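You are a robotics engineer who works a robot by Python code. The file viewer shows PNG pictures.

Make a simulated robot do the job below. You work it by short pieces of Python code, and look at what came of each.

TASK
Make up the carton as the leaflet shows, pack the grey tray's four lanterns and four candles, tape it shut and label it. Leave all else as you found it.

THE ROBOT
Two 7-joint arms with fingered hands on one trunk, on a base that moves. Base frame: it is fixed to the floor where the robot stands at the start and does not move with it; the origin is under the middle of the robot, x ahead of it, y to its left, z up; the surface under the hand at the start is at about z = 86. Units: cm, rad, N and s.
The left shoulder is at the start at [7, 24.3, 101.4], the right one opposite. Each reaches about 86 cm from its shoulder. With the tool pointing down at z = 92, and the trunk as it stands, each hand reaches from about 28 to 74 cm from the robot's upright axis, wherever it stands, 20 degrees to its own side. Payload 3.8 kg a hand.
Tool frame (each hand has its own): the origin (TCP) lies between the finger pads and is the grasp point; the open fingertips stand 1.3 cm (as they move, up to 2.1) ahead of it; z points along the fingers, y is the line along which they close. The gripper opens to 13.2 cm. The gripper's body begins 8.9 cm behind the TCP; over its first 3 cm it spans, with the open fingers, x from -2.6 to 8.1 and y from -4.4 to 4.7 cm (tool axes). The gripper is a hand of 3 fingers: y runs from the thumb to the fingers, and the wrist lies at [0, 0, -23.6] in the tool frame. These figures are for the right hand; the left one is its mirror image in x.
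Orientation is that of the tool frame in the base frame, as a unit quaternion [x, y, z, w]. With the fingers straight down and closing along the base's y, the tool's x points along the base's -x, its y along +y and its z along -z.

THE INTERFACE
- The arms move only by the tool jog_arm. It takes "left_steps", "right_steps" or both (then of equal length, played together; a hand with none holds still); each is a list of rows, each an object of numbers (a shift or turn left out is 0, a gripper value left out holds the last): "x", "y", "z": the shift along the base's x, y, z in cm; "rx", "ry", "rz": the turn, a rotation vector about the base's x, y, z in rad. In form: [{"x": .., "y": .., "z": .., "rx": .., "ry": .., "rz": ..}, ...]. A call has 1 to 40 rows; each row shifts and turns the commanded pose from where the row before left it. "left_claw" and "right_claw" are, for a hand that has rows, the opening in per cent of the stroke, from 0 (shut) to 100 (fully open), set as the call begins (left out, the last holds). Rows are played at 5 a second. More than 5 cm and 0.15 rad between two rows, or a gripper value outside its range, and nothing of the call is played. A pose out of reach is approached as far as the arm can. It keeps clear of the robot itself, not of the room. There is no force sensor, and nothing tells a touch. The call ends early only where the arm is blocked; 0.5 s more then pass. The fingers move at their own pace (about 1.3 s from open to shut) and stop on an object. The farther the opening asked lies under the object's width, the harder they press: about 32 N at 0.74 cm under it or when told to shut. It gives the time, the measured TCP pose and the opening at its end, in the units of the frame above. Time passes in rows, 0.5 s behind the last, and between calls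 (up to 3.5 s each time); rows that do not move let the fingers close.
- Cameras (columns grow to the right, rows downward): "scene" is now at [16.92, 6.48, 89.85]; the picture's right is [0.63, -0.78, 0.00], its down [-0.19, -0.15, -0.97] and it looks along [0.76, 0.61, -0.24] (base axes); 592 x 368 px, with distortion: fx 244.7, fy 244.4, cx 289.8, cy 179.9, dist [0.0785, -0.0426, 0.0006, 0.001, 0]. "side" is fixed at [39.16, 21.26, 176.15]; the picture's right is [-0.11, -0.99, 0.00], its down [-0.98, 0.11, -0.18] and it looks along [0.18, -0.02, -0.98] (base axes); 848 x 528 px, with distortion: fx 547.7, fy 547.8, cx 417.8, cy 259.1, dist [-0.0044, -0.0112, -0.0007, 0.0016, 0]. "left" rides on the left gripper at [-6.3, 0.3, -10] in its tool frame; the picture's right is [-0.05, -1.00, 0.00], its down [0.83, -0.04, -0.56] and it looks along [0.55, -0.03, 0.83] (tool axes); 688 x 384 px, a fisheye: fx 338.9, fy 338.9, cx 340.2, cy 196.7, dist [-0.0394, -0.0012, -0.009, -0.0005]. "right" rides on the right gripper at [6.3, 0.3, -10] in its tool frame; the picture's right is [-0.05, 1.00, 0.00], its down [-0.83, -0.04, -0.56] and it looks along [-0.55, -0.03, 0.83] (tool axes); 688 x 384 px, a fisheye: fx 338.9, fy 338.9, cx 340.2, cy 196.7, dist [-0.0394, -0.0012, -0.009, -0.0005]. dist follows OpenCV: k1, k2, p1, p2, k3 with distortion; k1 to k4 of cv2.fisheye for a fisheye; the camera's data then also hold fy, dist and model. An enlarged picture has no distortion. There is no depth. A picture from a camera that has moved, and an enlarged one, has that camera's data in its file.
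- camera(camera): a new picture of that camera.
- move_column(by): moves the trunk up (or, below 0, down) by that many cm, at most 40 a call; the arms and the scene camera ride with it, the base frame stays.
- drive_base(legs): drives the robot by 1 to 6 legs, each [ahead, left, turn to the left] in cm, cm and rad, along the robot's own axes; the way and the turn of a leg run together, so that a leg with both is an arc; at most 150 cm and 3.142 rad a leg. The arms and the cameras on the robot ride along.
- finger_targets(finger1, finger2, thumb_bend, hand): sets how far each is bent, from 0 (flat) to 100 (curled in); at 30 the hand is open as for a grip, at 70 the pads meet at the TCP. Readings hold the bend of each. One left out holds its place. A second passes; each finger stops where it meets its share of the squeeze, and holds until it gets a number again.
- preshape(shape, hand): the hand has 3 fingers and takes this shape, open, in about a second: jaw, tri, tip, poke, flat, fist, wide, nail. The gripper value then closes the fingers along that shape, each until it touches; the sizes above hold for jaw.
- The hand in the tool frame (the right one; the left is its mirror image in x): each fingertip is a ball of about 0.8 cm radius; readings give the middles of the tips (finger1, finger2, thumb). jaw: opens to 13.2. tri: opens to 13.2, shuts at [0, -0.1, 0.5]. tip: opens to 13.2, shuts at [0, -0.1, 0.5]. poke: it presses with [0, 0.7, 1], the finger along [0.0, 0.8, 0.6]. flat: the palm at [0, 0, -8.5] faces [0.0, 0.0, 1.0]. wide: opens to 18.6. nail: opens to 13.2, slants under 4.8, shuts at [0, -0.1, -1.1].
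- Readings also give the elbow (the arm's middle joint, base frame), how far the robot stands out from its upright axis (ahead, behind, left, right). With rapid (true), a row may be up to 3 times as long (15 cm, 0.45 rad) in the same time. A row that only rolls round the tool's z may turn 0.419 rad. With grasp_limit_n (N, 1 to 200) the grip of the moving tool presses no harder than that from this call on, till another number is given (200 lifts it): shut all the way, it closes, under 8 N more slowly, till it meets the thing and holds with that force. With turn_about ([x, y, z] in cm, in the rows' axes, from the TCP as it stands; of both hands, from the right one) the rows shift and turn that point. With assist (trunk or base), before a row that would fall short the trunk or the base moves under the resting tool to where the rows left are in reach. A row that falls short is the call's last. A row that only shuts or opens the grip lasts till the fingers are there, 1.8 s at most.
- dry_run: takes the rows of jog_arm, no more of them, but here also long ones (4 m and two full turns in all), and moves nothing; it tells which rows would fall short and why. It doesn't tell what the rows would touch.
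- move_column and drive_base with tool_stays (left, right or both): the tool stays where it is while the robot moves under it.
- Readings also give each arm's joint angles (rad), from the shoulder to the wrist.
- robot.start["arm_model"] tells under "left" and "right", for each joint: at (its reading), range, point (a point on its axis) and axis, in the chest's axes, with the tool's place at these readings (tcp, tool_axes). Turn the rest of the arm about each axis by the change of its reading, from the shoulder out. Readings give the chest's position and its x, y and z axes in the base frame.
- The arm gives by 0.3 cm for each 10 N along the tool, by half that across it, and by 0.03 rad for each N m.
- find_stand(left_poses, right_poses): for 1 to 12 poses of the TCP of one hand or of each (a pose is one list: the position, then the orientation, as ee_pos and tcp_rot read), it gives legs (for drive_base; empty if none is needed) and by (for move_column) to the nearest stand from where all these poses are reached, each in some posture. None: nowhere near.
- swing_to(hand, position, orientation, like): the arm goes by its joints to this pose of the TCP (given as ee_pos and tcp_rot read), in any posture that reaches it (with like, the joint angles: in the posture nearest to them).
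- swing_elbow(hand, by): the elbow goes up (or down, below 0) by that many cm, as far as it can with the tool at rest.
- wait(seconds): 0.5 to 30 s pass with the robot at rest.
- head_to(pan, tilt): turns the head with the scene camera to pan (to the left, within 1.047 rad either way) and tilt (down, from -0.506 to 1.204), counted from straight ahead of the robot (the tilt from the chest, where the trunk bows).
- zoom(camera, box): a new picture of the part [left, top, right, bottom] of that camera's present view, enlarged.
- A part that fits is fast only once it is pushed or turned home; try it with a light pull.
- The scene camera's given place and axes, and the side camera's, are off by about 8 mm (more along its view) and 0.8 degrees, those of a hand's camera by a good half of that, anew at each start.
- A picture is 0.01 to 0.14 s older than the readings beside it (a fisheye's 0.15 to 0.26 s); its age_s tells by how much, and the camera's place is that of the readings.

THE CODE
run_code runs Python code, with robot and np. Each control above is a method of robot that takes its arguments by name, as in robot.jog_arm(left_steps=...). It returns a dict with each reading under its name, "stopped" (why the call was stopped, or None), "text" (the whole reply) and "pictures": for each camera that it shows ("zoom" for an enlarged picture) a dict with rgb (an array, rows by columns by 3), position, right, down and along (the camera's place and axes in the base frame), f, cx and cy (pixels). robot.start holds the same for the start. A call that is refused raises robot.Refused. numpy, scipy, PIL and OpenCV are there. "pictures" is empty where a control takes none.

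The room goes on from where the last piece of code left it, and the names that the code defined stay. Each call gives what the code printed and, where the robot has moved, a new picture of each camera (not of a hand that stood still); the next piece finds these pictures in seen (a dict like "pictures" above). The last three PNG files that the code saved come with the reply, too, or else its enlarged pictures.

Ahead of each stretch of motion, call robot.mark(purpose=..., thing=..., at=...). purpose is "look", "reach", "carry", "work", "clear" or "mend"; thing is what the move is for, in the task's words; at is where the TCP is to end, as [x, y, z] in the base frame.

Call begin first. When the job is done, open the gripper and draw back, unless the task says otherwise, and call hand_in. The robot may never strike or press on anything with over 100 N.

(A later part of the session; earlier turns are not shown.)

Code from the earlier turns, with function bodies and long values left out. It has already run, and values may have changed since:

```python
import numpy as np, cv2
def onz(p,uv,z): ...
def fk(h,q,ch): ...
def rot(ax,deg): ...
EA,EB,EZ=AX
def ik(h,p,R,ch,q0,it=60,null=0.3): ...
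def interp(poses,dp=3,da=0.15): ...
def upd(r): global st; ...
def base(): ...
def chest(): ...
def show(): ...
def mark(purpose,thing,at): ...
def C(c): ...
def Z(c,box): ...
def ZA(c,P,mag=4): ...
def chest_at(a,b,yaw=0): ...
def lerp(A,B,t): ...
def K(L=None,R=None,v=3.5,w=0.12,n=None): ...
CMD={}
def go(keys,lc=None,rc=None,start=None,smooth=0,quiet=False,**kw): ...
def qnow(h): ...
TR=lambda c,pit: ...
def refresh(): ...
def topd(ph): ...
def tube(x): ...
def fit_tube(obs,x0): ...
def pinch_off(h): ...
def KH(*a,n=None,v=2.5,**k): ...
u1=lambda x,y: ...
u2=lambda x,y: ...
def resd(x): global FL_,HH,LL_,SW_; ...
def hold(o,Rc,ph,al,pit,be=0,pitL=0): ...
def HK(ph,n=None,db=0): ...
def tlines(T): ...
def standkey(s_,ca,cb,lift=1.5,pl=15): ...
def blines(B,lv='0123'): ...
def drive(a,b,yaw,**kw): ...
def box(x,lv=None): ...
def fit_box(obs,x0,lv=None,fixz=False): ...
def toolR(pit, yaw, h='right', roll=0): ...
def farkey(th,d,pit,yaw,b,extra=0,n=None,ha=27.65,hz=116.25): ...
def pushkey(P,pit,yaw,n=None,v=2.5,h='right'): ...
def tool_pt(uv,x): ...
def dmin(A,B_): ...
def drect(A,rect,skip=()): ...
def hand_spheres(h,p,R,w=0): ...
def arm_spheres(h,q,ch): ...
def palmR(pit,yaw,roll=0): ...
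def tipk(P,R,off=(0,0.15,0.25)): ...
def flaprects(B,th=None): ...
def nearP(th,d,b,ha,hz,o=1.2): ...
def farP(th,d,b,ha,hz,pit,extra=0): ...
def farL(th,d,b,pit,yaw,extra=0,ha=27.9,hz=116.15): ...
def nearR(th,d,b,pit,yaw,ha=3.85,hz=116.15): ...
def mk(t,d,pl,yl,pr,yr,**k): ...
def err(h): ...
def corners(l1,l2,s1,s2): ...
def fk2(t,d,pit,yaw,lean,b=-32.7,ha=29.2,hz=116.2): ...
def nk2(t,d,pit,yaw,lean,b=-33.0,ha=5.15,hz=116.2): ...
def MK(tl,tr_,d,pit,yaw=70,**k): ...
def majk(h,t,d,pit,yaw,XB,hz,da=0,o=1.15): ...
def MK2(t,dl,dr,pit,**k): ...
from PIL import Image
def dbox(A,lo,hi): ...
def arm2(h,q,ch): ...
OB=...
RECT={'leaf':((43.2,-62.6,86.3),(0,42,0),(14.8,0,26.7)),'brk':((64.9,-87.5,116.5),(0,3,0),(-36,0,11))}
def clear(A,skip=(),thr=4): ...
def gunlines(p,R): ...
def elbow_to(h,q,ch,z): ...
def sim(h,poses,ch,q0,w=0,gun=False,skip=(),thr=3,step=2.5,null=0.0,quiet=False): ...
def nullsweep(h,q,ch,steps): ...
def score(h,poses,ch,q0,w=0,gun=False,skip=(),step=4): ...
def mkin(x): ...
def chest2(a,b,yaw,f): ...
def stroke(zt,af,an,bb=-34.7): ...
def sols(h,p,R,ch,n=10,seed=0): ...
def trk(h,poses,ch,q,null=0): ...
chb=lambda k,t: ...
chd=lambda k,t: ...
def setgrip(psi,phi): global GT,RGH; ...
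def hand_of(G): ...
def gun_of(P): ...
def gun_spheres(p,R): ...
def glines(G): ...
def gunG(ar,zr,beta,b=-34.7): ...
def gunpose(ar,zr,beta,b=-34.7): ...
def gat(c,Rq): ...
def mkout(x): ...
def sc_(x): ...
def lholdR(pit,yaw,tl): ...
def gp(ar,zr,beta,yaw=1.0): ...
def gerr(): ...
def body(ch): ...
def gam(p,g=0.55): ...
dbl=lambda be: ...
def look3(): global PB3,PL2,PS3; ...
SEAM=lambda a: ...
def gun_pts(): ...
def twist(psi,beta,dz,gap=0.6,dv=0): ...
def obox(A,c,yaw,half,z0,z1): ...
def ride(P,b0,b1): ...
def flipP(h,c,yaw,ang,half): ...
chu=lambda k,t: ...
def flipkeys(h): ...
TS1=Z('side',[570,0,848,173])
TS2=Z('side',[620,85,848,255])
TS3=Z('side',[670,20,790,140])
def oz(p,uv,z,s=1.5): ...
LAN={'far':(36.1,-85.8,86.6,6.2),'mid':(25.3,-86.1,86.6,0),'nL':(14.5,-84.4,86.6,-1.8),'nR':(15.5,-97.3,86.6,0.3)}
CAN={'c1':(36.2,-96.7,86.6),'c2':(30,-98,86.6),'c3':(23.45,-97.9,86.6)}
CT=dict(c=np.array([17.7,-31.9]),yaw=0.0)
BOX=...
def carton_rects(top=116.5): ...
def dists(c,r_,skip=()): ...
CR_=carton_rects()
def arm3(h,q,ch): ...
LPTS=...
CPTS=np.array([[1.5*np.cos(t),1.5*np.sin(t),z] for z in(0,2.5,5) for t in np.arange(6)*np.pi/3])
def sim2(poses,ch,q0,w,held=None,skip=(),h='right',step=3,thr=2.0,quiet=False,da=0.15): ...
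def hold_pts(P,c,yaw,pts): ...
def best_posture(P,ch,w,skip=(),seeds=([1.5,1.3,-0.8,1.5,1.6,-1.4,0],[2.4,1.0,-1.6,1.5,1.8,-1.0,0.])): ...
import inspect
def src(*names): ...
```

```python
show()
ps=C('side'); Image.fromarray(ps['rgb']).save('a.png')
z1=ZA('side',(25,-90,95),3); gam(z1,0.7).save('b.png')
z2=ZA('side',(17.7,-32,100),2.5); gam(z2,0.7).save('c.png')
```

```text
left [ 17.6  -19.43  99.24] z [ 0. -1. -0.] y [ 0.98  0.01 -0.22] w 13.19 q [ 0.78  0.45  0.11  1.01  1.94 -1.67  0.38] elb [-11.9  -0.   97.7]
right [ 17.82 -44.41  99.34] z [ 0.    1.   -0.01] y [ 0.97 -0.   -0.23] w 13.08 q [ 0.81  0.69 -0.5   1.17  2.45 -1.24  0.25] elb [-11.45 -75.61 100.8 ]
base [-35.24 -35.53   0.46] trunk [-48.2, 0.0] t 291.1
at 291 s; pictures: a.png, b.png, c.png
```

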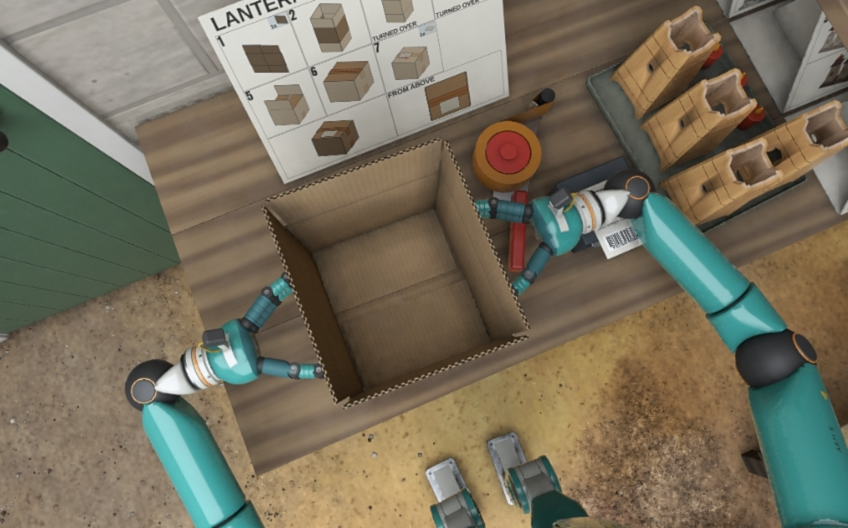

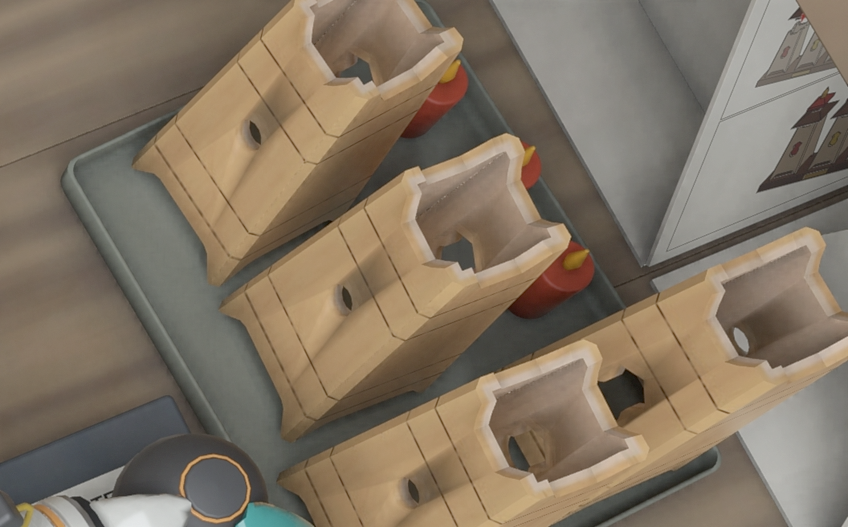

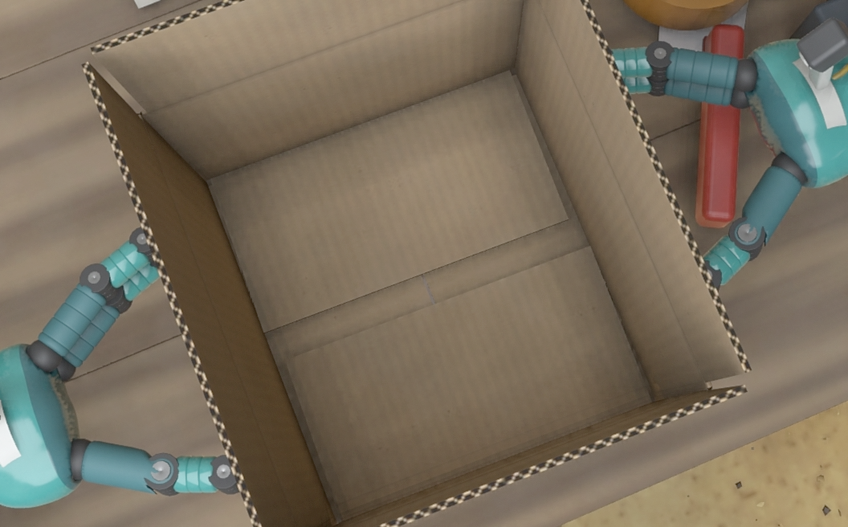

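```python
z1=Z('side',[748,0,848,130]); gam(z1,0.7).save('a.png')
z2=ZA('side',(15,-90,96),6); gam(z2,0.7).save('b.png')
pc_=C('scene'); gam(pc_,0.7).resize((1184,736)).save('c.png')
```

```text
at 291 s; pictures: a.png, b.png, c.png
```

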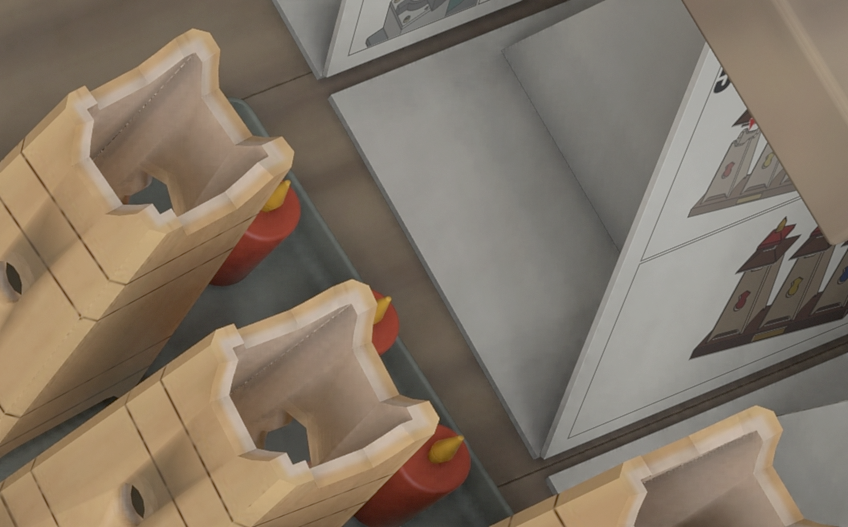

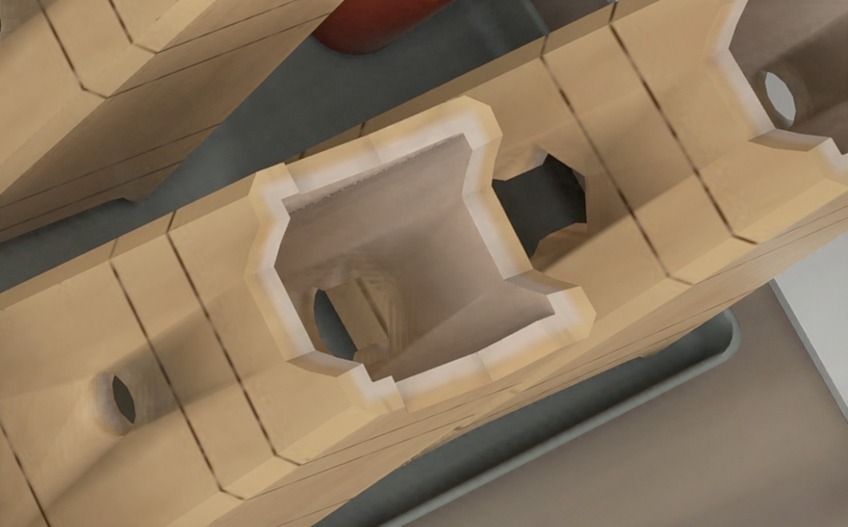

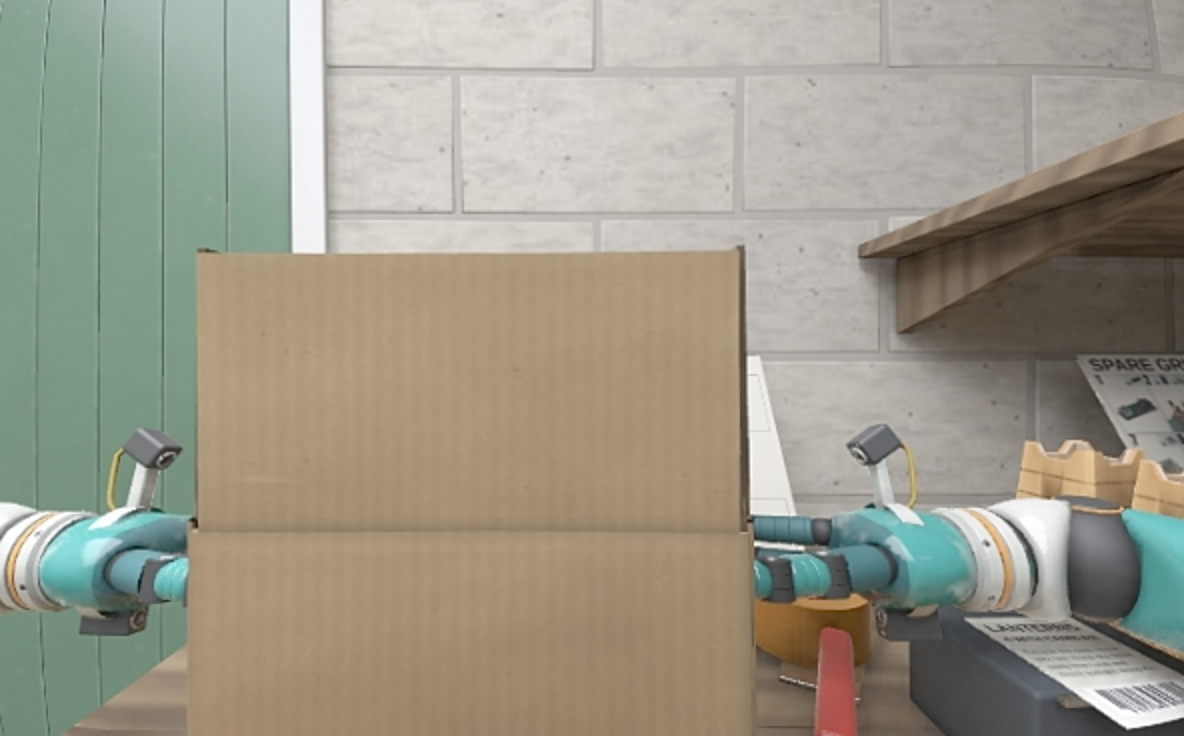

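```python
GH=14.5; FLZ=86.95
def lan_pose(base_,Rl,lean,gh=GH):
    # hand pose for a lantern whose base centre is base_ and frame Rl
    return np.array(base_,float)+Rl@[0,0,gh], Rl@toolR(90-lean,0)
def lan_at(da,db,z,ta,tb):
    # base centre (carton coordinates); top tilted ta deg toward +a and tb deg toward +b; z = height of the lowest foot over the floor
    Rc=rot(EZ,CT['yaw']); Rl=Rc@rot(EB,ta)@rot(EA,-tb); c=np.r_[CT['c'],FLZ]+Rc@[da,db,0]
    c[2]+=z+4.5*(abs(np.sin(np.radians(ta)))+abs(np.sin(np.radians(tb)))); return c,Rl
def tray_l(k,off=(0,0,0),ta=0,tb=0,yw=None):
    a,b,z,y=LAN0[k]; return np.array([a,b,z])+off,rot(EZ,y if yw is None else yw)@rot(EB,ta)@rot(EA,-tb)
LAN0=dict(LAN)
print(LPTS[:8],LPTS[:,2].max())
def cyc_near(k,sg,lean=8):
    L=lambda x:lan_pose(*x,lean)
    P=L(tray_l(k)); pre=(P[0]+[-1.2,0,6],P[1])
    car=[L(tray_l(k,(-0.3,0,3))),L(tray_l(k,(-1,7,11),-10)),L(((15,-54,117),rot(EB,-25))),L(lan_at(-1,-8,31.5,-30,0)),L(lan_at(0,sg*1,31,-28,0)),L(lan_at(-1.5,sg*2.5,22,-15,0)),L(lan_at(-4,sg*4,10,-2,-sg*1.5)),L(lan_at(-6.7,sg*5.2,0,4,-sg*4))]
    return pre,P,car
pre,P,car=cyc_near('nL',1)
held=hold_pts(P,LAN0['nL'][:3],LAN0['nL'][3],LPTS)
for stand in [(-26,-40,30),(-30,-40,15),(-32,-38,0)]:
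    ch=chest_at(*stand); print(stand,'shoulder',fk('right',qnow('right'),ch)[2][1])
    for s_ in ([1.5,1.3,-0.8,1.5,1.6,-1.4,0],):
        q,e,m=ik('right',*pre,ch,s_,it=60); print('q0',q,e)
        q,*_=sim2([pre,P],ch,q,8.5,skip=('nL',))
        q,*_=sim2([P]+car,ch,q,6.5,held=held,skip=('nL',))
```

```text
[[-4.5 -4.5  0. ]
 [-4.5  0.   0. ]
 [-4.5  4.5  0. ]
 [ 0.  -4.5  0. ]
 [ 0.   4.5  0. ]
 [ 4.5 -4.5  0. ]
 [ 4.5  0.   0. ]
 [ 4.5  4.5  0. ]] 17.5
(-26, -40, 30) shoulder [-12.43 -59.58 118.4 ]
q0 [ 1.79  2.57 -1.59  2.05  1.78 -1.66  1.97] 3.351604707435794
r [ 14.5 -84.4 101.1] q [ 1.12  2.57 -1.55  2.1   1.97 -1.02  1.83] err 3.2 marg 0.00 elb [-13. -86. 136.] {'shelf': (1.6, 'fore')}
r [ 14.2 -84.4 104.1] q [ 1.2   2.57 -1.47  2.05  1.99 -1.21  1.84] err 2.8 marg 0.00 elb [-14. -87. 135.] {'bench': (1.9, 'load'), 'shelf': (1.3, 'fore')}
r [ 11.  -77.3 111.9] q [ 2.24  2.57 -1.49  2.35  1.79 -2.01  2.35] err 4.2 marg 0.00 elb [-11. -91. 120.] {}
r [  8.9 -54.  130.1] q [ 0.79  2.41  0.38  2.21  2.31 -1.67  2.93] err 2.2 marg 0.00 elb [ -8. -82. 141.] {}
r [  9.4 -39.9 133.3] q [ 0.11  2.57  1.01  1.93  2.21 -1.61  3.  ] err 3.1 marg 0.00 elb [ -3. -72. 146.] {'wR': (0.9, 'load')}
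r [ 10.9 -30.9 132.9] q [-0.09  2.57  1.11  1.87  2.14 -1.43  3.  ] err 7.3 marg 0.00 elb [ -0. -71. 146.] {'wR': (1.8, 'load')}
r [ 12.4 -29.4 124.1] q [-0.31  2.57  1.11  1.88  2.22 -1.32  3.  ] err 7.1 marg 0.00 elb [  4. -69. 144.] {}
r [ 13.2 -28.3 111.7] q [-0.84  2.57  1.36  1.86  2.14 -1.25  3.  ] err 6.8 marg 0.00 elb [ 11. -66. 137.] {'wL': (0.8, 'f')}
r [ 12.  -27.7 102. ] q [-1.13  2.57  1.41  1.92  2.05 -1.08  3.  ] err 7.0 marg 0.00 elb [ 14. -66. 132.] {'wL': (0.4, 'f'), 'wN': (0.6, 'load'), 'bench': (0.8, 'load')}
(-30, -40, 15) shoulder [-21.96 -62.42 118.4 ]
q0 [ 1.19  2.2  -1.14  1.93  1.95 -1.32  1.94] 1.530304081785639e-14
r [ 14.5 -84.4 101.1] q [ 1.13  2.13 -1.23  1.94  1.87 -1.16  1.97] err 0.0 marg 0.39 elb [-17. -91. 132.] {}
r [ 14.2 -84.4 104.1] q [ 1.16  2.16 -1.19  1.93  1.91 -1.24  1.95] err 0.0 marg 0.41 elb [-18. -91. 132.] {'bench': (1.9, 'load')}
r [ 11.  -77.3 111.9] q [ 1.28  2.31 -0.99  2.22  1.93 -1.28  2.19] err 0.0 marg 0.25 elb [-23. -91. 134.] {}
r [  8.9 -54.  130.1] q [ 2.5   1.5  -1.38  2.15  1.94 -1.79  3.  ] err 0.0 marg 0.00 elb [ -6. -82. 140.] {}
r [  9.4 -39.9 133.3] q [ 2.97  1.   -1.97  1.87  2.08 -1.42  3.  ] err 0.6 marg 0.00 elb [-11. -69. 151.] {'wR': (0.9, 'load')}
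r [ 10.9 -30.9 132.9] q [ 2.93  0.7  -2.02  1.6   2.18 -1.35  2.99] err 0.5 marg 0.00 elb [-11. -60. 152.] {'wR': (1.8, 'load')}
r [ 12.4 -29.4 124.1] q [ 2.74  0.67 -2.02  1.58  2.27 -1.28  2.97] err 0.0 marg 0.01 elb [ -6. -58. 149.] {}
r [ 13.2 -28.3 111.7] q [ 2.5   0.62 -2.03  1.62  2.3  -1.11  2.96] err 0.0 marg 0.03 elb [  0. -56. 144.] {'wL': (0.8, 'f')}
r [ 12.  -27.7 102. ] q [ 2.35  0.57 -2.07  1.68  2.26 -0.91  3.  ] err 0.0 marg 0.00 elb [  3. -55. 140.] {'wL': (0.4, 'f'), 'wN': (0.6, 'load'), 'bench': (0.8, 'load')}
(-32, -38, 0) shoulder [-30.04 -61.74 118.4 ]
q0 [ 1.5   1.67 -1.23  1.63  1.78 -1.51  1.92] 3.1902937586192425e-14
r [ 14.5 -84.4 101.1] q [ 1.41  1.62 -1.28  1.63  1.74 -1.36  1.93] err 0.0 marg 0.55 elb [-18. -91. 126.] {}
r [ 14.2 -84.4 104.1] q [ 1.46  1.64 -1.26  1.62  1.76 -1.43  1.92] err 0.0 marg 0.57 elb [-18. -91. 127.] {'bench': (1.9, 'load')}
r [ 11.  -77.3 111.9] q [ 1.58  1.77 -1.15  1.96  1.75 -1.45  2.2 ] err 0.0 marg 0.55 elb [-22. -91. 129.] {}
r [  8.9 -54.  130.1] q [ 2.11  1.22 -0.99  1.96  1.75 -1.81  2.83] err 0.0 marg 0.17 elb [-10. -80. 137.] {}
r [  9.4 -39.9 133.3] q [ 2.32  0.83 -1.13  1.73  1.66 -1.79  3.  ] err 0.0 marg 0.00 elb [ -6. -68. 142.] {'wR': (0.9, 'load')}
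r [ 10.9 -30.9 132.9] q [ 2.41  0.57 -1.22  1.43  1.66 -1.73  2.98] err 0.0 marg 0.00 elb [ -6. -59. 143.] {'wR': (1.8, 'load')}
r [ 12.4 -29.4 124.1] q [ 2.26  0.49 -1.25  1.36  1.73 -1.69  2.96] err 0.0 marg 0.02 elb [ -3. -58. 139.] {}
r [ 13.2 -28.3 111.7] q [ 2.04  0.42 -1.3   1.34  1.75 -1.58  2.94] err 0.0 marg 0.04 elb [  1. -57. 132.] {'wL': (0.8, 'f')}
r [ 12.  -27.7 102. ] q [ 1.87  0.39 -1.36  1.41  1.71 -1.45  2.98] err 0.0 marg 0.02 elb [  2. -58. 126.] {'wL': (0.4, 'f'), 'wN': (0.6, 'load'), 'bench': (0.8, 'load')}
at 291 s; pictures: none, as the robot has not moved
```

```python
def cyc_near(k,sg,lean=8,db=5.2,tb=4):
    L=lambda x:lan_pose(*x,lean)
    P=L(tray_l(k)); pre=(P[0]+[-1.2,0,6],P[1])
    car=[L(tray_l(k,(-0.3,0,3))),L(((13.5,-77,97.5),rot(EB,-10))),L(((16,-56,118),rot(EB,-27))),L(lan_at(0,-8,32,-30,0)),L(lan_at(0.5,sg*1,31,-28,0)),L(lan_at(-1.5,sg*2.5,22,-15,0)),L(lan_at(-4,sg*4,10,-2,-sg*1.5)),L(lan_at(-6.7,sg*db,0,4,-sg*tb))]
    back=[(car[-1][0]+[0.5,-sg*0.7,8],car[-1][1]),(np.array([14,-32+sg*1.0,121]),toolR(70,0)),(np.array([11,-48,121]),toolR(65,0))]
    return pre,P,car,back
def cyc_far(k,sg,lean=38,db=5.2,tb=4):
    L=lambda x:lan_pose(*x,lean)
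    P=L(tray_l(k)); pre=(P[0]+[-7,0,3],P[1])
    car=[L(tray_l(k,(-0.5,0,2.5))),L(((20,-82,92),rot(EB,0))),L(((18,-72,99),rot(EB,0))),L(((18,-54,117),rot(EB,0))),L(lan_at(1,-8,32,0,0)),L(lan_at(3.5,sg*2,31,0,0)),L(lan_at(5,sg*3.5,22,0,0)),L(lan_at(6,sg*4.5,10,0,-sg*1.5)),L(lan_at(6.7,sg*db,0,0,-sg*tb))]
    back=[(car[-1][0]+[-3,-sg*0.7,7],car[-1][1]),(np.array([16,-32+sg*1.0,121]),toolR(58,0)),(np.array([11,-48,121]),toolR(58,0))]
    return pre,P,car,back
def quick(poses,ch,q,step=6):
    mm=9;me=0;ez=[]
    for p,R in interp(poses,dp=step,da=0.25)[1:]:
        q,e,m=ik('right',p,R,ch,q,it=4,null=0); mm=min(mm,m); me=max(me,e)
    return q,mm,me
cy=[cyc_near('nL',1),cyc_near('nR',-1),cyc_far('mid',1),cyc_far('far',-1)]
import time; t0=time.time(); res=[]
for a0 in(-27,-32):
  for b0 in(-22,-28,-34):
    for y0 in(-15,0,15):
        ch=chest_at(a0,b0,y0); q,e,m=ik('right',*cy[0][0],ch,[1.5,1.5,-1.0,1.5,1.7,-1.4,1.8],it=40); o=[]; last=cy[0][0]
        for pre,P,car,back in cy:
            q,mm,me=quick([last,pre,P]+car,ch,q); ez=fk('right',q,ch)[2][3][2]; q,m2,e2=quick([car[-1]]+back,ch,q); last=back[-1]; o.append((round(min(mm,m2),2),round(max(me,e2),1),round(ez)))
        print(a0,b0,y0,o)
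print(time.time()-t0)
```

```text
-27 -22 -15 [(np.float64(0.14), np.float64(0.0), 127), (np.float64(0.0), np.float64(17.0), 120), (np.float64(0.0), np.float64(19.7), 121), (np.float64(0.0), np.float64(18.2), 121)]
-27 -22 0 [(np.float64(0.0), np.float64(0.0), 133), (np.float64(0.1), np.float64(1.8), 133), (np.float64(0.0), np.float64(0.7), 114), (np.float64(0.0), np.float64(5.1), 132)]
-27 -22 15 [(np.float64(0.0), np.float64(0.4), 135), (np.float64(0.0), np.float64(2.0), 132), (np.float64(0.0), np.float64(4.5), 132), (np.float64(0.0), np.float64(5.2), 131)]
-27 -28 -15 [(np.float64(0.09), np.float64(0.0), 127), (np.float64(0.13), np.float64(0.7), 128), (np.float64(0.0), np.float64(0.0), 119), (np.float64(0.0), np.float64(18.2), 123)]
-27 -28 0 [(np.float64(0.0), np.float64(0.0), 137), (np.float64(0.07), np.float64(0.0), 138), (np.float64(0.0), np.float64(2.6), 144), (np.float64(0.0), np.float64(3.2), 145)]
-27 -28 15 [(np.float64(0.0), np.float64(6.2), 132), (np.float64(0.0), np.float64(1.0), 134), (np.float64(0.0), np.float64(6.5), 132), (np.float64(0.0), np.float64(3.7), 132)]
-27 -34 -15 [(np.float64(0.07), np.float64(0.0), 128), (np.float64(0.09), np.float64(0.0), 129), (np.float64(0.0), np.float64(0.0), 118), (np.float64(0.0), np.float64(0.0), 117)]
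-27 -34 0 [(np.float64(0.0), np.float64(0.0), 138), (np.float64(0.05), np.float64(0.0), 139), (np.float64(0.0), np.float64(1.4), 142), (np.float64(0.0), np.float64(2.4), 144)]
-27 -34 15 [(np.float64(0.0), np.float64(1.0), 144), (np.float64(0.0), np.float64(0.8), 145), (np.float64(0.0), np.float64(4.6), 145), (np.float64(0.0), np.float64(5.0), 145)]
-32 -22 -15 [(np.float64(0.29), np.float64(0.0), 125), (np.float64(0.31), np.float64(7.4), 125), (np.float64(0.08), np.float64(0.0), 124), (np.float64(0.0), np.float64(14.8), 122)]
-32 -22 0 [(np.float64(0.09), np.float64(0.0), 122), (np.float64(0.0), np.float64(4.5), 120), (np.float64(0.06), np.float64(0.0), 116), (np.float64(0.0), np.float64(19.0), 123)]
-32 -22 15 [(np.float64(0.0), np.float64(0.7), 132), (np.float64(0.0), np.float64(3.1), 138), (np.float64(0.0), np.float64(3.3), 132), (np.float64(0.0), np.float64(4.7), 131)]
-32 -28 -15 [(np.float64(0.23), np.float64(0.0), 126), (np.float64(0.25), np.float64(3.8), 127), (np.float64(0.0), np.float64(0.0), 126), (np.float64(0.09), np.float64(5.1), 127)]
-32 -28 0 [(np.float64(0.03), np.float64(0.0), 123), (np.float64(0.04), np.float64(0.0), 121), (np.float64(0.0), np.float64(0.0), 118), (np.float64(0.0), np.float64(0.1), 116)]
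-32 -28 15 [(np.float64(0.0), np.float64(0.3), 138), (np.float64(0.0), np.float64(0.1), 136), (np.float64(0.0), np.float64(4.1), 143), (np.float64(0.0), np.float64(1.2), 117)]
-32 -34 -15 [(np.float64(0.21), np.float64(0.0), 127), (np.float64(0.16), np.float64(1.0), 127), (np.float64(0.0), np.float64(0.0), 125), (np.float64(0.0), np.float64(14.2), 121)]
-32 -34 0 [(np.float64(0.01), np.float64(0.0), 123), (np.float64(0.03), np.float64(0.0), 123), (np.float64(0.0), np.float64(0.0), 117), (np.float64(0.0), np.float64(0.0), 117)]
-32 -34 15 [(np.float64(0.0), np.float64(0.0), 139), (np.float64(0.0), np.float64(0.0), 139), (np.float64(0.0), np.float64(6.2), 142), (np.float64(0.0), np.float64(4.1), 143)]
18.632431745529175
at 291 s; pictures: none, as the robot has not moved
```

```python
def LP(x,lean,yaw=90,gh=GH): return np.array(x[0],float)+x[1]@[0,0,gh], x[1]@toolR(90-lean,yaw)
def tl(ta,tb): return rot(EB,ta)@rot(EA,-tb)
def cyc2(k,sa,sb,lean,ta=5.0,tl_=(-12,-14)):
    L=lambda x:LP(x,lean); a,b,z,y=LAN0[k]
    P=L(tray_l(k)); u=tl_
    if sb>0:
        pre=(P[0]+[-3,0,6],rot(EB,-8)@P[1]); out=[L(tray_l(k,(-0.3,0,2.5),-4)),L(((12.5,-77,97.5),tl(-8,0)))]
    else:
        pre=(P[0]+[0,5,5],P[1]); out=[L(tray_l(k,(0,1.5,2.5))),L(((a-3,-74,97),tl(0,0)))]
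    car=out+[L(((17+sa*2,-55,118),tl(*u))),L(lan_at(sa*2,-7,32,*u)),L(lan_at(sa*3.5,sb*3.5,31.5,u[0],u[1] if sb>0 else u[1]*.3)),L(lan_at(sa*4.5,sb*4.2,20,-3,-3 if sb>0 else 0)),L(lan_at(sa*5.5,sb*4.9,9,-sa*2.5,0)),L(lan_at(sa*6.7,sb*4.9,0,-sa*ta,0))]
    E=car[-1]
    back=[(E[0]+[-sa*0.7,0,8],E[1]),(np.array([17.7+sa*3,-32+sb*2.0,121]),tl(-8,-8)@toolR(90-lean,90)),(np.array([13,-50,121]),tl(-10,-5)@toolR(90-lean,90))]
    return pre,P,car,back
def cyc_c(k,db,lean=0):
    a,b,z=CAN0[k]; R=toolR(90+lean,180); Rp=rot(EZ,-60)@R
    P=(np.array([a,b,z+4.9]),Rp); pre=(P[0]+[-3,2,5],Rp)
    car=[(P[0]+[-1,1,4],Rp),(np.array([13,-78,100]),Rp),(np.array([13,-54,123]),tl(-12,-14)@rot(EZ,-30)@R),(np.array([16,-34,123]),tl(-8,-8)@R),(np.array([17.7,-31.9+db,110]),R),(np.array([17.7,-31.9+db,96.2]),R)]
    back=[car[-2],car[-3],car[-4],(np.array([13,-76,103]),Rp)]
    return pre,P,car,back
CAN0=dict(CAN)
cy=[cyc2('nL',1,1,17),cyc2('nR',-1,1,17),cyc2('mid',1,-1,-20),cyc2('far',-1,-1,-20),cyc_c('c3',4),cyc_c('c1',-4)]
t0=time.time()
for a0,b0,y0 in [(-26,-40,30),(-28,-46,28),(-26,-40,20),(-26,-46,15),(-28,-50,20),(-26,-52,10),(-26,-36,36)]:
    ch=chest_at(a0,b0,y0); q,e,m=ik('right',*cy[0][0],ch,[1.5,1.8,-1.0,1.8,1.7,-1.4,0.3],it=40); o=[]; last=cy[0][0]
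    for pre,P,car,back in cy:
        q,m0,e0=quick([last,pre,P],ch,q); e1=fk('right',q,ch)[2][3]; q,mm,me=quick([P]+car,ch,q); ez=fk('right',q,ch)[2][3][2]; q,m2,e2=quick([car[-1]]+back,ch,q); last=back[-1]; o.append('%.2f/%.1f/%d/%d'%(min(m0,mm,m2),max(e0,me,e2),e1[2],ez))
    print(a0,b0,y0,o)
print(time.time()-t0)
```

```text
-26 -40 30 ['0.00/6.1/139/133', '0.00/4.7/134/130', '0.00/7.5/128/131', '0.00/7.1/129/131', '0.00/8.2/113/131', '0.00/2.0/116/131']
-28 -46 28 ['0.00/2.4/130/128', '0.00/1.6/135/129', '0.00/0.0/128/134', '0.03/0.0/131/137', '0.00/0.0/116/134', '0.00/0.0/124/134']
-26 -40 20 ['0.04/0.0/129/122', '0.04/0.0/129/118', '0.00/0.0/127/134', '0.00/0.0/130/137', '0.00/0.0/127/132', '0.00/27.7/116/116']
-26 -46 15 ['0.21/0.0/129/125', '0.22/0.0/129/125', '0.00/0.0/126/133', '0.07/0.0/131/136', '0.00/0.0/129/132', '0.00/0.0/122/135']
-28 -50 20 ['0.16/0.0/129/124', '0.14/0.0/129/123', '0.00/0.4/127/134', '0.00/0.0/134/136', '0.00/0.0/128/129', '0.00/0.0/124/134']
-26 -52 10 ['0.25/0.0/129/124', '0.25/0.0/129/125', '0.00/15.3/126/128', '0.00/18.9/120/135', '0.00/0.0/131/126', '0.00/0.0/124/132']
-26 -36 36 ['0.00/9.1/140/126', '0.00/9.4/132/124', '0.00/3.0/131/131', '0.00/3.0/131/131', '0.00/5.5/129/129', '0.00/32.6/114/113']
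8.428213834762573
at 291 s; pictures: none, as the robot has not moved
```

```python
def full(stand,cy,keys,q0=[1.5,1.8,-1.0,1.8,1.7,-1.4,0.3],thr=1.5):
    global LAN,CAN
    LAN=dict(LAN0); CAN=dict(CAN0); ch=chest_at(*stand); q,e,m=ik('right',*cy[0][0],ch,q0,it=40); last=cy[0][0]
    for (pre,P,car,back),k in zip(cy,keys):
        print('==',k); isl=k in LAN0
        held=hold_pts(P,LAN0[k][:3],LAN0[k][3],LPTS) if isl else hold_pts(P,CAN0[k],0,CPTS)
        q,*_=sim2([last,pre,P],ch,q,8.5 if isl else 5,skip=(k,),step=4,thr=thr,da=0.2)
        q,*_=sim2([P]+car,ch,q,6.5 if isl else 2.9,held=held,skip=(k,),step=4,thr=thr,da=0.2)
        if isl:
            c=(car[-1][0]+held@car[-1][1].T)[:8].mean(0); LAN[k]=(c[0],c[1],FLZ,0)
        else: CAN.pop(k)
        q,*_=sim2([car[-1]]+back,ch,q,8.5 if isl else 4,skip=(k,),step=4,thr=thr,da=0.2); last=back[-1]
    LAN=dict(LAN0); CAN=dict(CAN0)
full((-27,-46,17),cy,['nL','nR','mid','far','c3','c1'])
```

```text
0.18] err 0.0 marg 0.31 elb [-13. -98. 129.] {'stands': (1.0, 'hous'), 'shelf': (1.1, 'wrist')}
r [ 14.2 -97.3 103.6] q [ 1.56  2.24 -1.71  1.57  2.21 -1.39 -0.17] err 0.0 marg 0.32 elb [-16. -98. 130.] {'stands': (1.0, 'hous'), 'rimR': (0.6, 'load')}
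r [ 10.5 -77.  111.9] q [ 1.64  2.31 -1.29  2.21  2.19 -1.39  0.56] err 0.0 marg 0.22 elb [-19. -98. 130.] {}
r [ 12.1 -58.5 131.8] q [ 1.92  1.69 -0.86  1.92  2.29 -1.6   1.2 ] err 0.0 marg 0.31 elb [ -1. -92. 133.] {}
r [ 12.8 -42.4 134.7] q [ 2.11  1.19 -0.95  1.73  2.08 -1.57  1.49] err 0.0 marg 0.41 elb [  7. -79. 138.] {}
r [ 11.3 -31.9 134.2] q [ 2.2   0.91 -1.04  1.59  1.98 -1.5   1.6 ] err 0.0 marg 0.47 elb [  8. -70. 140.] {}
r [ 12.4 -28.5 121.9] q [ 2.07  0.74 -1.17  1.55  1.96 -1.48  1.63] err 0.0 marg 0.52 elb [ 11. -65. 135.] {}
r [ 12.8 -27.  110.6] q [ 1.91  0.67 -1.26  1.59  1.89 -1.36  1.64] err 0.0 marg 0.57 elb [ 13. -64. 130.] {'wN': (0.6, 'f'), 'wL': (1.3, 'load')}
r [ 12.3 -27.  101.8] q [ 1.77  0.64 -1.34  1.65  1.79 -1.22  1.67] err 0.0 marg 0.70 elb [ 14. -64. 125.] {'wN': (0.3, 'f'), 'wL': (0.8, 'cam'), 'bench': (0.8, 'load')}
r [ 13.  -27.  109.8] q [ 1.88  0.66 -1.26  1.56  1.91 -1.36  1.62] err 0.0 marg 0.65 elb [ 13. -64. 129.] {'wN': (0.4, 'f'), 'wL': (0.8, 'cam')}
r [ 14.7 -30.  121. ] q [ 2.02  0.85 -1.17  1.69  1.87 -1.37  1.62] err 0.0 marg 0.64 elb [ 11. -69. 134.] {'wN': (1.4, 'f')}
r [ 13 -50 121] q [ 1.89  1.45 -1.03  2.1   2.05 -1.45  1.46] err 0.0 marg 0.41 elb [  5. -87. 133.] {}
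== mid
r [ 25.3 -81.1 106.1] q [ 1.58  1.63 -1.35  1.76  1.58 -1.8   0.75] err 0.0 marg 0.21 elb [  2. -92. 128.] {'shelf': (-2.8, 'fore')}
r [ 25.3 -86.1 101.1] q [ 1.46  1.7  -1.4   1.75  1.53 -1.63  0.66] err 0.0 marg 0.29 elb [  0. -94. 127.] {'shelf': (-2.1, 'fore'), 'far': (1.2, 'f')}
r [ 25.3 -84.6 103.6] q [ 1.51  1.69 -1.37  1.75  1.55 -1.71  0.68] err 0.0 marg 0.30 elb [  1. -93. 128.] {'shelf': (-2.1, 'fore')}
r [ 22.3 -74.  111.5] q [ 1.71  1.53 -1.27  1.84  1.7  -1.97  0.96] err 0.0 marg 0.03 elb [  4. -89. 129.] {'shelf': (-2.8, 'fore'), 'block': (1.2, 'load')}
r [ 16.1 -58.5 131.8] q [ 2.41  1.29 -1.44  1.67  2.07 -2.01  1.24] err 0.0 marg 0.00 elb [  3. -81. 141.] {}
r [ 16.8 -42.4 134.7] q [ 2.46  0.78 -1.46  1.19  2.05 -2.    1.27] err 0.0 marg 0.00 elb [  4. -66. 145.] {}
r [ 18.2 -36.5 133.9] q [ 2.59  0.4  -1.93  0.73  2.26 -2.01  1.  ] err 0.0 marg 0.00 elb [ -1. -54. 145.] {}
r [ 21.4 -36.1 121.7] q [ 2.38  0.37 -1.96  0.8   2.28 -1.91  1.02] err 0.0 marg 0.03 elb [  4. -53. 140.] {}
r [ 22.6 -36.8 110.6] q [ 2.26  0.42 -1.99  1.06  2.24 -1.66  1.15] err 0.0 marg 0.19 elb [  7. -55. 137.] {'wF': (0.6, 'f'), 'wR': (1.3, 'load')}
r [ 23.1 -36.8 101.8] q [ 2.17  0.39 -2.05  1.17  2.16 -1.47  1.26] err 0.0 marg 0.41 elb [  9. -54. 134.] {'wF': (0.2, 'f'), 'wR': (1.3, 'load'), 'nL': (0.8, 'load'), 'bench': (0.8, 'load')}
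r [ 22.4 -36.8 109.8] q [ 2.28  0.43 -2.01  1.13  2.22 -1.61  1.2 ] err 0.0 marg 0.40 elb [  7. -55. 137.] {'wF': (0.4, 'f')}
r [ 20.7 -34.  121. ] q [ 2.43  0.46 -1.92  1.02  2.28 -1.7   1.16] err 0.0 marg 0.31 elb [  4. -56. 142.] {}
r [ 13 -50 121] q [ 2.65  0.98 -1.98  1.84  2.24 -1.6   1.39] err 0.0 marg 0.32 elb [  1. -72. 147.] {}
== far
r [ 36.1 -80.8 106.1] q [ 2.11  1.28 -2.24  1.24  1.86 -1.43  0.37] err 0.0 marg 0.33 elb [  7. -82. 134.] {'shelf': (-2.1, 'fore')}
r [ 36.1 -85.8 101.1] q [ 2.01  1.33 -2.26  1.23  1.84 -1.31  0.31] err 0.0 marg 0.31 elb [  7. -84. 132.] {'shelf': (-4.0, 'fore'), 'brk': (1.4, 'fore')}
r [ 36.1 -84.3 103.6] q [ 2.06  1.32 -2.25  1.23  1.84 -1.37  0.32] err 0.0 marg 0.31 elb [  7. -84. 133.] {'shelf': (-4.0, 'fore')}
r [ 33.1 -74.  111.5] q [ 2.24  1.21 -2.21  1.32  1.93 -1.59  0.6 ] err 0.0 marg 0.32 elb [  7. -80. 137.] {'shelf': (-2.8, 'fore')}
r [ 12.1 -58.5 131.8] q [ 2.85  1.29 -1.97  1.78  2.27 -1.81  1.19] err 0.0 marg 0.11 elb [ -4. -82. 146.] {}
r [ 12.8 -42.4 134.7] q [ 2.75  0.79 -1.9   1.32  2.38 -1.79  1.22] err 0.0 marg 0.13 elb [ -2. -67. 150.] {}
r [ 11.2 -36.5 133.9] q [ 2.72  0.49 -1.91  1.05  2.39 -1.94  1.21] err 0.0 marg 0.07 elb [ -3. -57. 148.] {}
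r [ 12.4 -36.1 121.7] q [ 2.55  0.48 -1.94  1.23  2.43 -1.78  1.28] err 0.0 marg 0.11 elb [  1. -56. 145.] {}
r [ 12.8 -36.8 110.6] q [ 2.39  0.48 -1.98  1.39  2.4  -1.58  1.33] err 0.0 marg 0.30 elb [  5. -56. 141.] {'wN': (0.6, 'f'), 'wR': (1.3, 'load')}
r [ 12.3 -36.8 101.8] q [ 2.26  0.42 -2.02  1.45  2.36 -1.42  1.37] err 0.0 marg 0.47 elb [  7. -55. 137.] {'wN': (0.3, 'f'), 'wR': (1.3, 'load'), 'nR': (0.8, 'load'), 'bench': (0.8, 'load')}
r [ 13.  -36.8 109.8] q [ 2.36  0.47 -1.98  1.36  2.42 -1.59  1.3 ] err 0.0 marg 0.42 elb [  6. -56. 140.] {'wN': (0.4, 'f')}
r [ 14.7 -34.  121. ] q [ 2.54  0.51 -1.94  1.27  2.37 -1.62  1.31] err 0.0 marg 0.38 elb [  2. -57. 145.] {'wN': (1.4, 'f')}
r [ 13 -50 121] q [ 2.69  0.96 -2.04  1.84  2.27 -1.57  1.37] err 0.0 marg 0.28 elb [ -0. -72. 148.] {}
== c3
r [ 20.4 -95.9  96.5] q [ 2.42  2.03 -2.56  1.57  1.77 -1.33 -0.36] err 0.0 marg 0.00 elb [ -9. -98. 127.] {'shelf': (-2.4, 'wrist')}
r [ 23.4 -97.9  91.5] q [ 2.05  1.77 -2.56  1.38  2.1  -1.03 -0.55] err 0.0 marg 0.00 elb [ -3. -95. 129.] {'c2': (0.7, 'f')}
r [ 22.4 -96.9  95.5] q [ 2.23  1.9  -2.53  1.46  1.92 -1.21 -0.45] err 0.0 marg 0.01 elb [ -6. -96. 129.] {}
r [ 13 -78 100] q [ 2.42  2.05 -2.34  2.21  1.7  -1.45  0.3 ] err 0.0 marg 0.08 elb [ -9. -98. 127.] {}
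r [ 13 -54 123] q [ 2.72  1.49 -1.98  2.07  2.22 -1.34  0.2 ] err 0.0 marg 0.23 elb [ -3. -87. 141.] {}
r [ 16 -34 123] q [ 2.5   0.79 -1.82  1.48  2.32 -1.37 -0.24] err 0.0 marg 0.29 elb [  4. -66. 145.] {'wR': (1.4, 'load')}
r [ 17.7 -27.9 110. ] q [ 2.27  0.46 -1.87  1.19  2.33 -1.37 -0.29] err 0.0 marg 0.52 elb [  7. -56. 138.] {'wL': (0.8, 'f')}
r [ 17.7 -27.9  96.2] q [ 2.1   0.38 -1.97  1.29  2.22 -1.1  -0.21] err 0.0 marg 0.56 elb [ 10. -54. 132.] {'wL': (0.8, 'f'), 'nL': (0.8, 'f'), 'nR': (0.8, 'cam')}
r [ 17.7 -27.9 110. ] q [ 2.27  0.46 -1.87  1.19  2.33 -1.37 -0.29] err 0.0 marg 0.53 elb [  7. -56. 138.] {'wL': (0.4, 'f'), 'nL': (1.1, 'f'), 'nR': (1.1, 'f')}
r [ 16 -34 123] q [ 2.51  0.78 -1.82  1.48  2.32 -1.36 -0.24] err 0.0 marg 0.46 elb [  4. -66. 145.] {}
r [ 13 -54 123] q [ 2.74  1.48 -2.    2.07  2.22 -1.34  0.2 ] err 0.0 marg 0.23 elb [ -3. -87. 141.] {}
r [ 13 -76 103] q [ 2.52  2.01 -2.34  2.22  1.77 -1.51  0.36] err 0.0 marg 0.23 elb [ -8. -97. 128.] {}
== c1
r [ 33.2 -94.7  96.5] q [ 1.87  1.46 -2.41  0.96  2.37 -1.2  -0.68] err 0.0 marg 0.07 elb [  5. -88. 129.] {'shelf': (-1.5, 'fore')}
r [ 36.2 -96.7  91.5] q [ 1.53  1.26 -2.3   0.53  2.58 -1.26 -0.87] err 0.0 marg 0.20 elb [  9. -85. 122.] {'shelf': (0.9, 'fore'), 'c2': (0.5, 'f')}
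r [ 35.2 -95.7  95.5] q [ 1.73  1.36 -2.37  0.74  2.48 -1.25 -0.78] err 0.0 marg 0.20 elb [  8. -87. 126.] {'shelf': (0.1, 'fore')}
r [ 13 -78 100] q [ 2.57  2.07 -2.47  2.21  1.68 -1.48  0.31] err 0.0 marg 0.00 elb [ -9. -98. 126.] {'shelf': (-1.2, 'fore')}
r [ 13 -54 123] q [ 2.83  1.46 -2.11  2.07  2.25 -1.3   0.17] err 0.0 marg 0.13 elb [ -4. -87. 142.] {}
r [ 16 -34 123] q [ 2.56  0.77 -1.9   1.48  2.38 -1.33 -0.28] err 0.0 marg 0.19 elb [  3. -65. 146.] {'wR': (1.4, 'load')}
r [ 17.7 -35.9 110. ] q [ 2.36  0.69 -1.99  1.51  2.35 -1.25 -0.3 ] err 0.0 marg 0.46 elb [  7. -63. 141.] {'wR': (0.8, 'f')}
r [ 17.7 -35.9  96.2] q [ 2.18  0.59 -2.09  1.6   2.21 -0.96 -0.21] err 0.0 marg 0.47 elb [ 10. -60. 135.] {'wR': (0.8, 'f'), 'far': (0.8, 'cam'), 'mid': (0.9, 'tip'), 'nL': (1.1, 'f'), 'nR': (1.1, 'f')}
r [ 17.7 -35.9 110. ] q [ 2.36  0.69 -1.99  1.51  2.35 -1.25 -0.3 ] err 0.0 marg 0.50 elb [  7. -63. 141.] {'wR': (0.4, 'f'), 'far': (1.2, 'tip'), 'mid': (1.2, 'tip'), 'nL': (1.3, 'f'), 'nR': (1.3, 'f')}
r [ 16 -34 123] q [ 2.56  0.77 -1.91  1.48  2.38 -1.33 -0.28] err 0.0 marg 0.41 elb [  3. -65. 146.] {'wR': (1.1, 'f')}
r [ 13 -54 123] q [ 2.84  1.46 -2.13  2.07  2.26 -1.29  0.16] err 0.0 marg 0.12 elb [ -4. -87. 143.] {}
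r [ 13 -76 103] q [ 2.69  2.02 -2.5   2.21  1.75 -1.53  0.37] err 0.0 marg 0.07 elb [ -8. -97. 127.] {}
at 291 s; pictures: none, as the robot has not moved
```

```python
def full2(stand,cy,keys,q0,thr=1.2,verbose=False,last=None,pre_l=None):
    global LAN,CAN
    LAN=dict(LAN0 if pre_l is None else pre_l); CAN=dict(CAN0); ch=chest_at(*stand); q,e,m=ik('right',*(last or cy[0][0]),ch,q0,it=40); last=last or cy[0][0]; out=[]
    for (pre,P,car,back),k in zip(cy,keys):
        isl=k in LAN0
        if verbose: print('==',k)
        held=hold_pts(P,LAN0[k][:3],LAN0[k][3],LPTS) if isl else hold_pts(P,CAN0[k],0,CPTS)
        kw=dict(step=5,thr=thr,da=0.25,quiet=not verbose)
        q,t1,m1,e1=sim2([last,pre,P],ch,q,8.5 if isl else 5,skip=(k,),**kw); z1=fk('right',q,ch)[2][3][2]
        q,t2,m2,e2=sim2([P]+car,ch,q,6.5 if isl else 2.9,held=held,skip=(k,'bench'),**kw); z2=fk('right',q,ch)[2][3][2]
        if isl:
            c=(car[-1][0]+held@car[-1][1].T)[:8].mean(0); LAN[k]=(c[0],c[1],FLZ,0)
        else: CAN.pop(k)
        q,t3,m3,e3=sim2([car[-1]]+back,ch,q,7.6 if isl else 4,skip=(k,),**kw); last=back[-1]
        out.append('%s m%.2f e%.1f z%d/%d '%(k,min(m1,m2,m3),max(e1,e2,e3),z1,z2)+' '.join('%.1f %s-%s'%t for t in(t1,t2,t3) if t[0]<thr))
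    LAN=dict(LAN0); CAN=dict(CAN0); return out,q
def cyc_far(k,sg,lean=30,db=5.2,tb=4):
    L=lambda x:lan_pose(*x,lean); a,b,z,y=LAN0[k]
    P=L(tray_l(k)); pre=(np.array([13,b+1.5,103.5]),toolR(52,y))
    car=[L(tray_l(k,(-0.7,0,1.6),-7)),L(((19,-83,91.5),rot(EB,-12))),L(((17,-72,99),rot(EB,-10))),L(((18,-55,118),rot(EB,-10))),L(lan_at(2,-7,32,-8,0)),L(lan_at(4,sg*2,31,-6,0)),L(lan_at(5,sg*3.3,22,-2,0)),L(lan_at(6,sg*4.5,10,0,-sg*2)),L(lan_at(6.7,sg*db,0,0,-sg*tb))]
    back=[(car[-1][0]+[-3,-sg*0.7,7],car[-1][1]),(np.array([17,-32+sg*1.0,120]),toolR(60,0)),(np.array([12,-50,121]),toolR(55,0)),(np.array([9,-72,107]),toolR(52,0))]
    return pre,P,car,back
cy=[cyc_near('nL',1,db=5.6,tb=5),cyc_near('nR',-1,db=4.6,tb=2.5),cyc_far('mid',1,db=5.6,tb=5),cyc_far('far',-1,db=4.6,tb=2.5)]
cy[1][3].append((np.array([9,-72,107]),toolR(52,0)))
for stand in [(-30,-33,-13),(-28,-33,-10),(-30,-36,-8),(-28,-38,-15),(-28,-30,-5)]:
    o,q=full2(stand,cy,['nL','nR','mid','far'],[1.5,1.5,-1.0,1.5,1.7,-1.4,1.8]); print(stand); print('   '+'\n   '.join(o))
```

```text
(-30, -33, -13)
   nL m0.14 e0.0 z125/126 0.3 wL-f 0.6 wL-f
   nR m0.14 e0.0 z122/127 0.5 wR-f 0.8 wR-f
   mid m0.05 e0.0 z123/125 0.3 wL-f 0.6 wL-f
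   far m0.11 e2.5 z120/128 0.4 wR-f 0.7 wR-f
(-28, -33, -10)
   nL m0.02 e0.0 z125/126 0.3 wL-f 0.6 wL-f
   nR m0.05 e0.0 z123/126 0.5 wR-f 0.8 wR-f
   mid m0.00 e0.0 z123/123 0.3 wL-f 0.6 wL-f
   far m0.04 e0.0 z119/120 0.4 wR-f 0.7 wR-f
(-30, -36, -8)
   nL m0.06 e0.0 z125/126 0.3 wL-f 0.6 wL-f
   nR m0.07 e0.0 z123/126 0.5 wR-f 0.8 wR-f
   mid m0.00 e0.0 z123/124 0.3 wL-f 0.6 wL-f
   far m0.02 e0.0 z120/124 0.4 wR-f 0.7 wR-f
(-28, -38, -15)
   nL m0.09 e0.0 z125/127 0.3 wL-f 0.6 wL-f
   nR m0.10 e0.0 z124/128 0.5 wR-f 0.8 wR-f
   mid m0.00 e0.0 z124/127 0.3 wL-f 0.6 wL-f
   far m0.03 e0.0 z121/129 0.4 wR-f 0.7 wR-f
(-28, -30, -5)
   nL m0.00 e0.0 z125/131 0.3 wL-f 0.6 wL-f
   nR m0.05 e0.0 z125/131 0.5 wR-f 0.8 wR-f
   mid m0.00 e0.0 z127/119 0.2 wR-fore 0.6 wL-f
   far m0.00 e0.0 z119/117 0.3 wR-fore 0.7 wR-f
at 291 s; pictures: none, as the robot has not moved
```

```python
S1=(-29,-36,-12); b0=base(); ch0=chest()
A1=(np.array([10,-76,113.]),toolR(68,0))
A0=ride(A1,S1,b0); print(A0[0])
R0=CMD['right']; L0=CMD['left']; print(R0[0],L0[0])
rp=[R0,(R0[0]+[0,-3.5,1],R0[1]),(np.array([16,-53,106.]),rot(EA,-15)@R0[1]),A0]
q,*_=sim2(rp,ch0,qnow('right'),13.2,thr=3,step=2)
lp=[L0,(L0[0]+[0,3.5,0],L0[1]),(np.array([4,2,103.]),toolR(20,-60,'left'))]
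ql,*_=sim2(lp,ch0,qnow('left'),13.2,thr=3,h='left',step=2)
print(ride(lp[-1],b0,S1)[0])
cy=[cyc_near('nL',1,db=5.6,tb=5),cyc_near('nR',-1,db=4.6,tb=2.5),cyc_far('mid',1,db=5.6,tb=5),cyc_far('far',-1,db=4.6,tb=2.5)]
cy[1][3].append((np.array([9,-72,107]),toolR(52,0)))
o,_=full2(S1,cy,['nL','nR','mid','far'],q,last=A1,verbose=False); print('\n'.join(o))
```

```text
[ 11.48 -66.18 113.  ]
[ 17.6  -43.85  99.1 ] [ 17.6  -20.15  98.85]
r [ 17.6 -47.3 100.1] q [ 0.8   0.74 -0.47  1.16  2.48 -1.3   0.25] err 0.0 marg 0.39 elb [-12. -77. 101.] {'block': (1.9, 'wrist'), 'gun': (2.4, 'hous'), 'wR': (1.3, 'tip')}
r [ 16. -53. 106.] q [ 0.87  1.01 -0.49  1.35  2.41 -1.31  0.48] err 0.0 marg 0.40 elb [-13. -83. 108.] {'nL': (2.8, 'fore')}
r [ 11.5 -66.2 113. ] q [ 1.39  1.53 -0.81  1.96  1.66 -1.52  2.17] err 0.0 marg 0.49 elb [-18. -87. 126.] {}
l [ 17.6 -16.7  98.9] q [ 0.79  0.49  0.12  0.94  1.96 -1.73  0.34] err 0.0 marg 0.28 elb [-12.   1.  98.] {'wL': (1.1, 'tip')}
l [  4.   2. 103.] q [ 0.13  0.8   0.59  1.79  1.91 -1.54  0.63] err 0.0 marg 0.31 elb [-32.  13.  97.] {}
[ 17.41  -7.82 103.  ]
nL m0.08 e0.0 z124/125 0.3 wL-f 0.6 wL-f
nR m0.09 e0.0 z122/125 0.5 wR-f 0.8 wR-f
mid m0.01 e0.0 z122/124 0.3 wL-f 0.6 wL-f
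far m0.04 e0.0 z120/125 0.4 wR-f 0.7 wR-f
at 291 s; pictures: none, as the robot has not moved
```

```python
rp[2]=(np.array([14.5,-52,107.]),rot(EA,-15)@R0[1])
mark('clear','carton',A0[0])
ok=go([K(L=lp[1],R=rp[1],n=3),K(L=lerp(lp[1],lp[2],0.35),R=rp[2]),K(L=lp[2],R=rp[3])],start=CMD.copy(),smooth=1)
if ok:
    mark('reach','lantern',A1[0])
    drive(*S1)
    upd(robot.head_to(pan=-0.15,tilt=0.15))
show()
```

```text
left err [0.05 0.1  0.15] 0.2 deg
right err [ 0.07 -0.05  0.19] 0.3 deg
base [-28.74 -36.4  -11.46]
left [ 17.53  -7.48 103.21] z [ 0.29 -0.9  -0.34] y [0.95 0.3  0.  ] w 13.15 q [ 0.15  0.79  0.61  1.78  1.9  -1.57  0.64] elb [-15.31  10.27  96.38]
right [ 10.39 -75.75 113.07] z [ 0.37  0.   -0.93] y [ 0.01 -1.   -0.  ] w 13.19 q [ 1.39  1.51 -0.8   1.95  1.66 -1.54  2.17] elb [-23.   -90.43 126.21]
base [-28.73 -36.39 -11.46] trunk [-48.1, 0.0] t 298.7
at 299 s; pictures: scene, right, left, side
```

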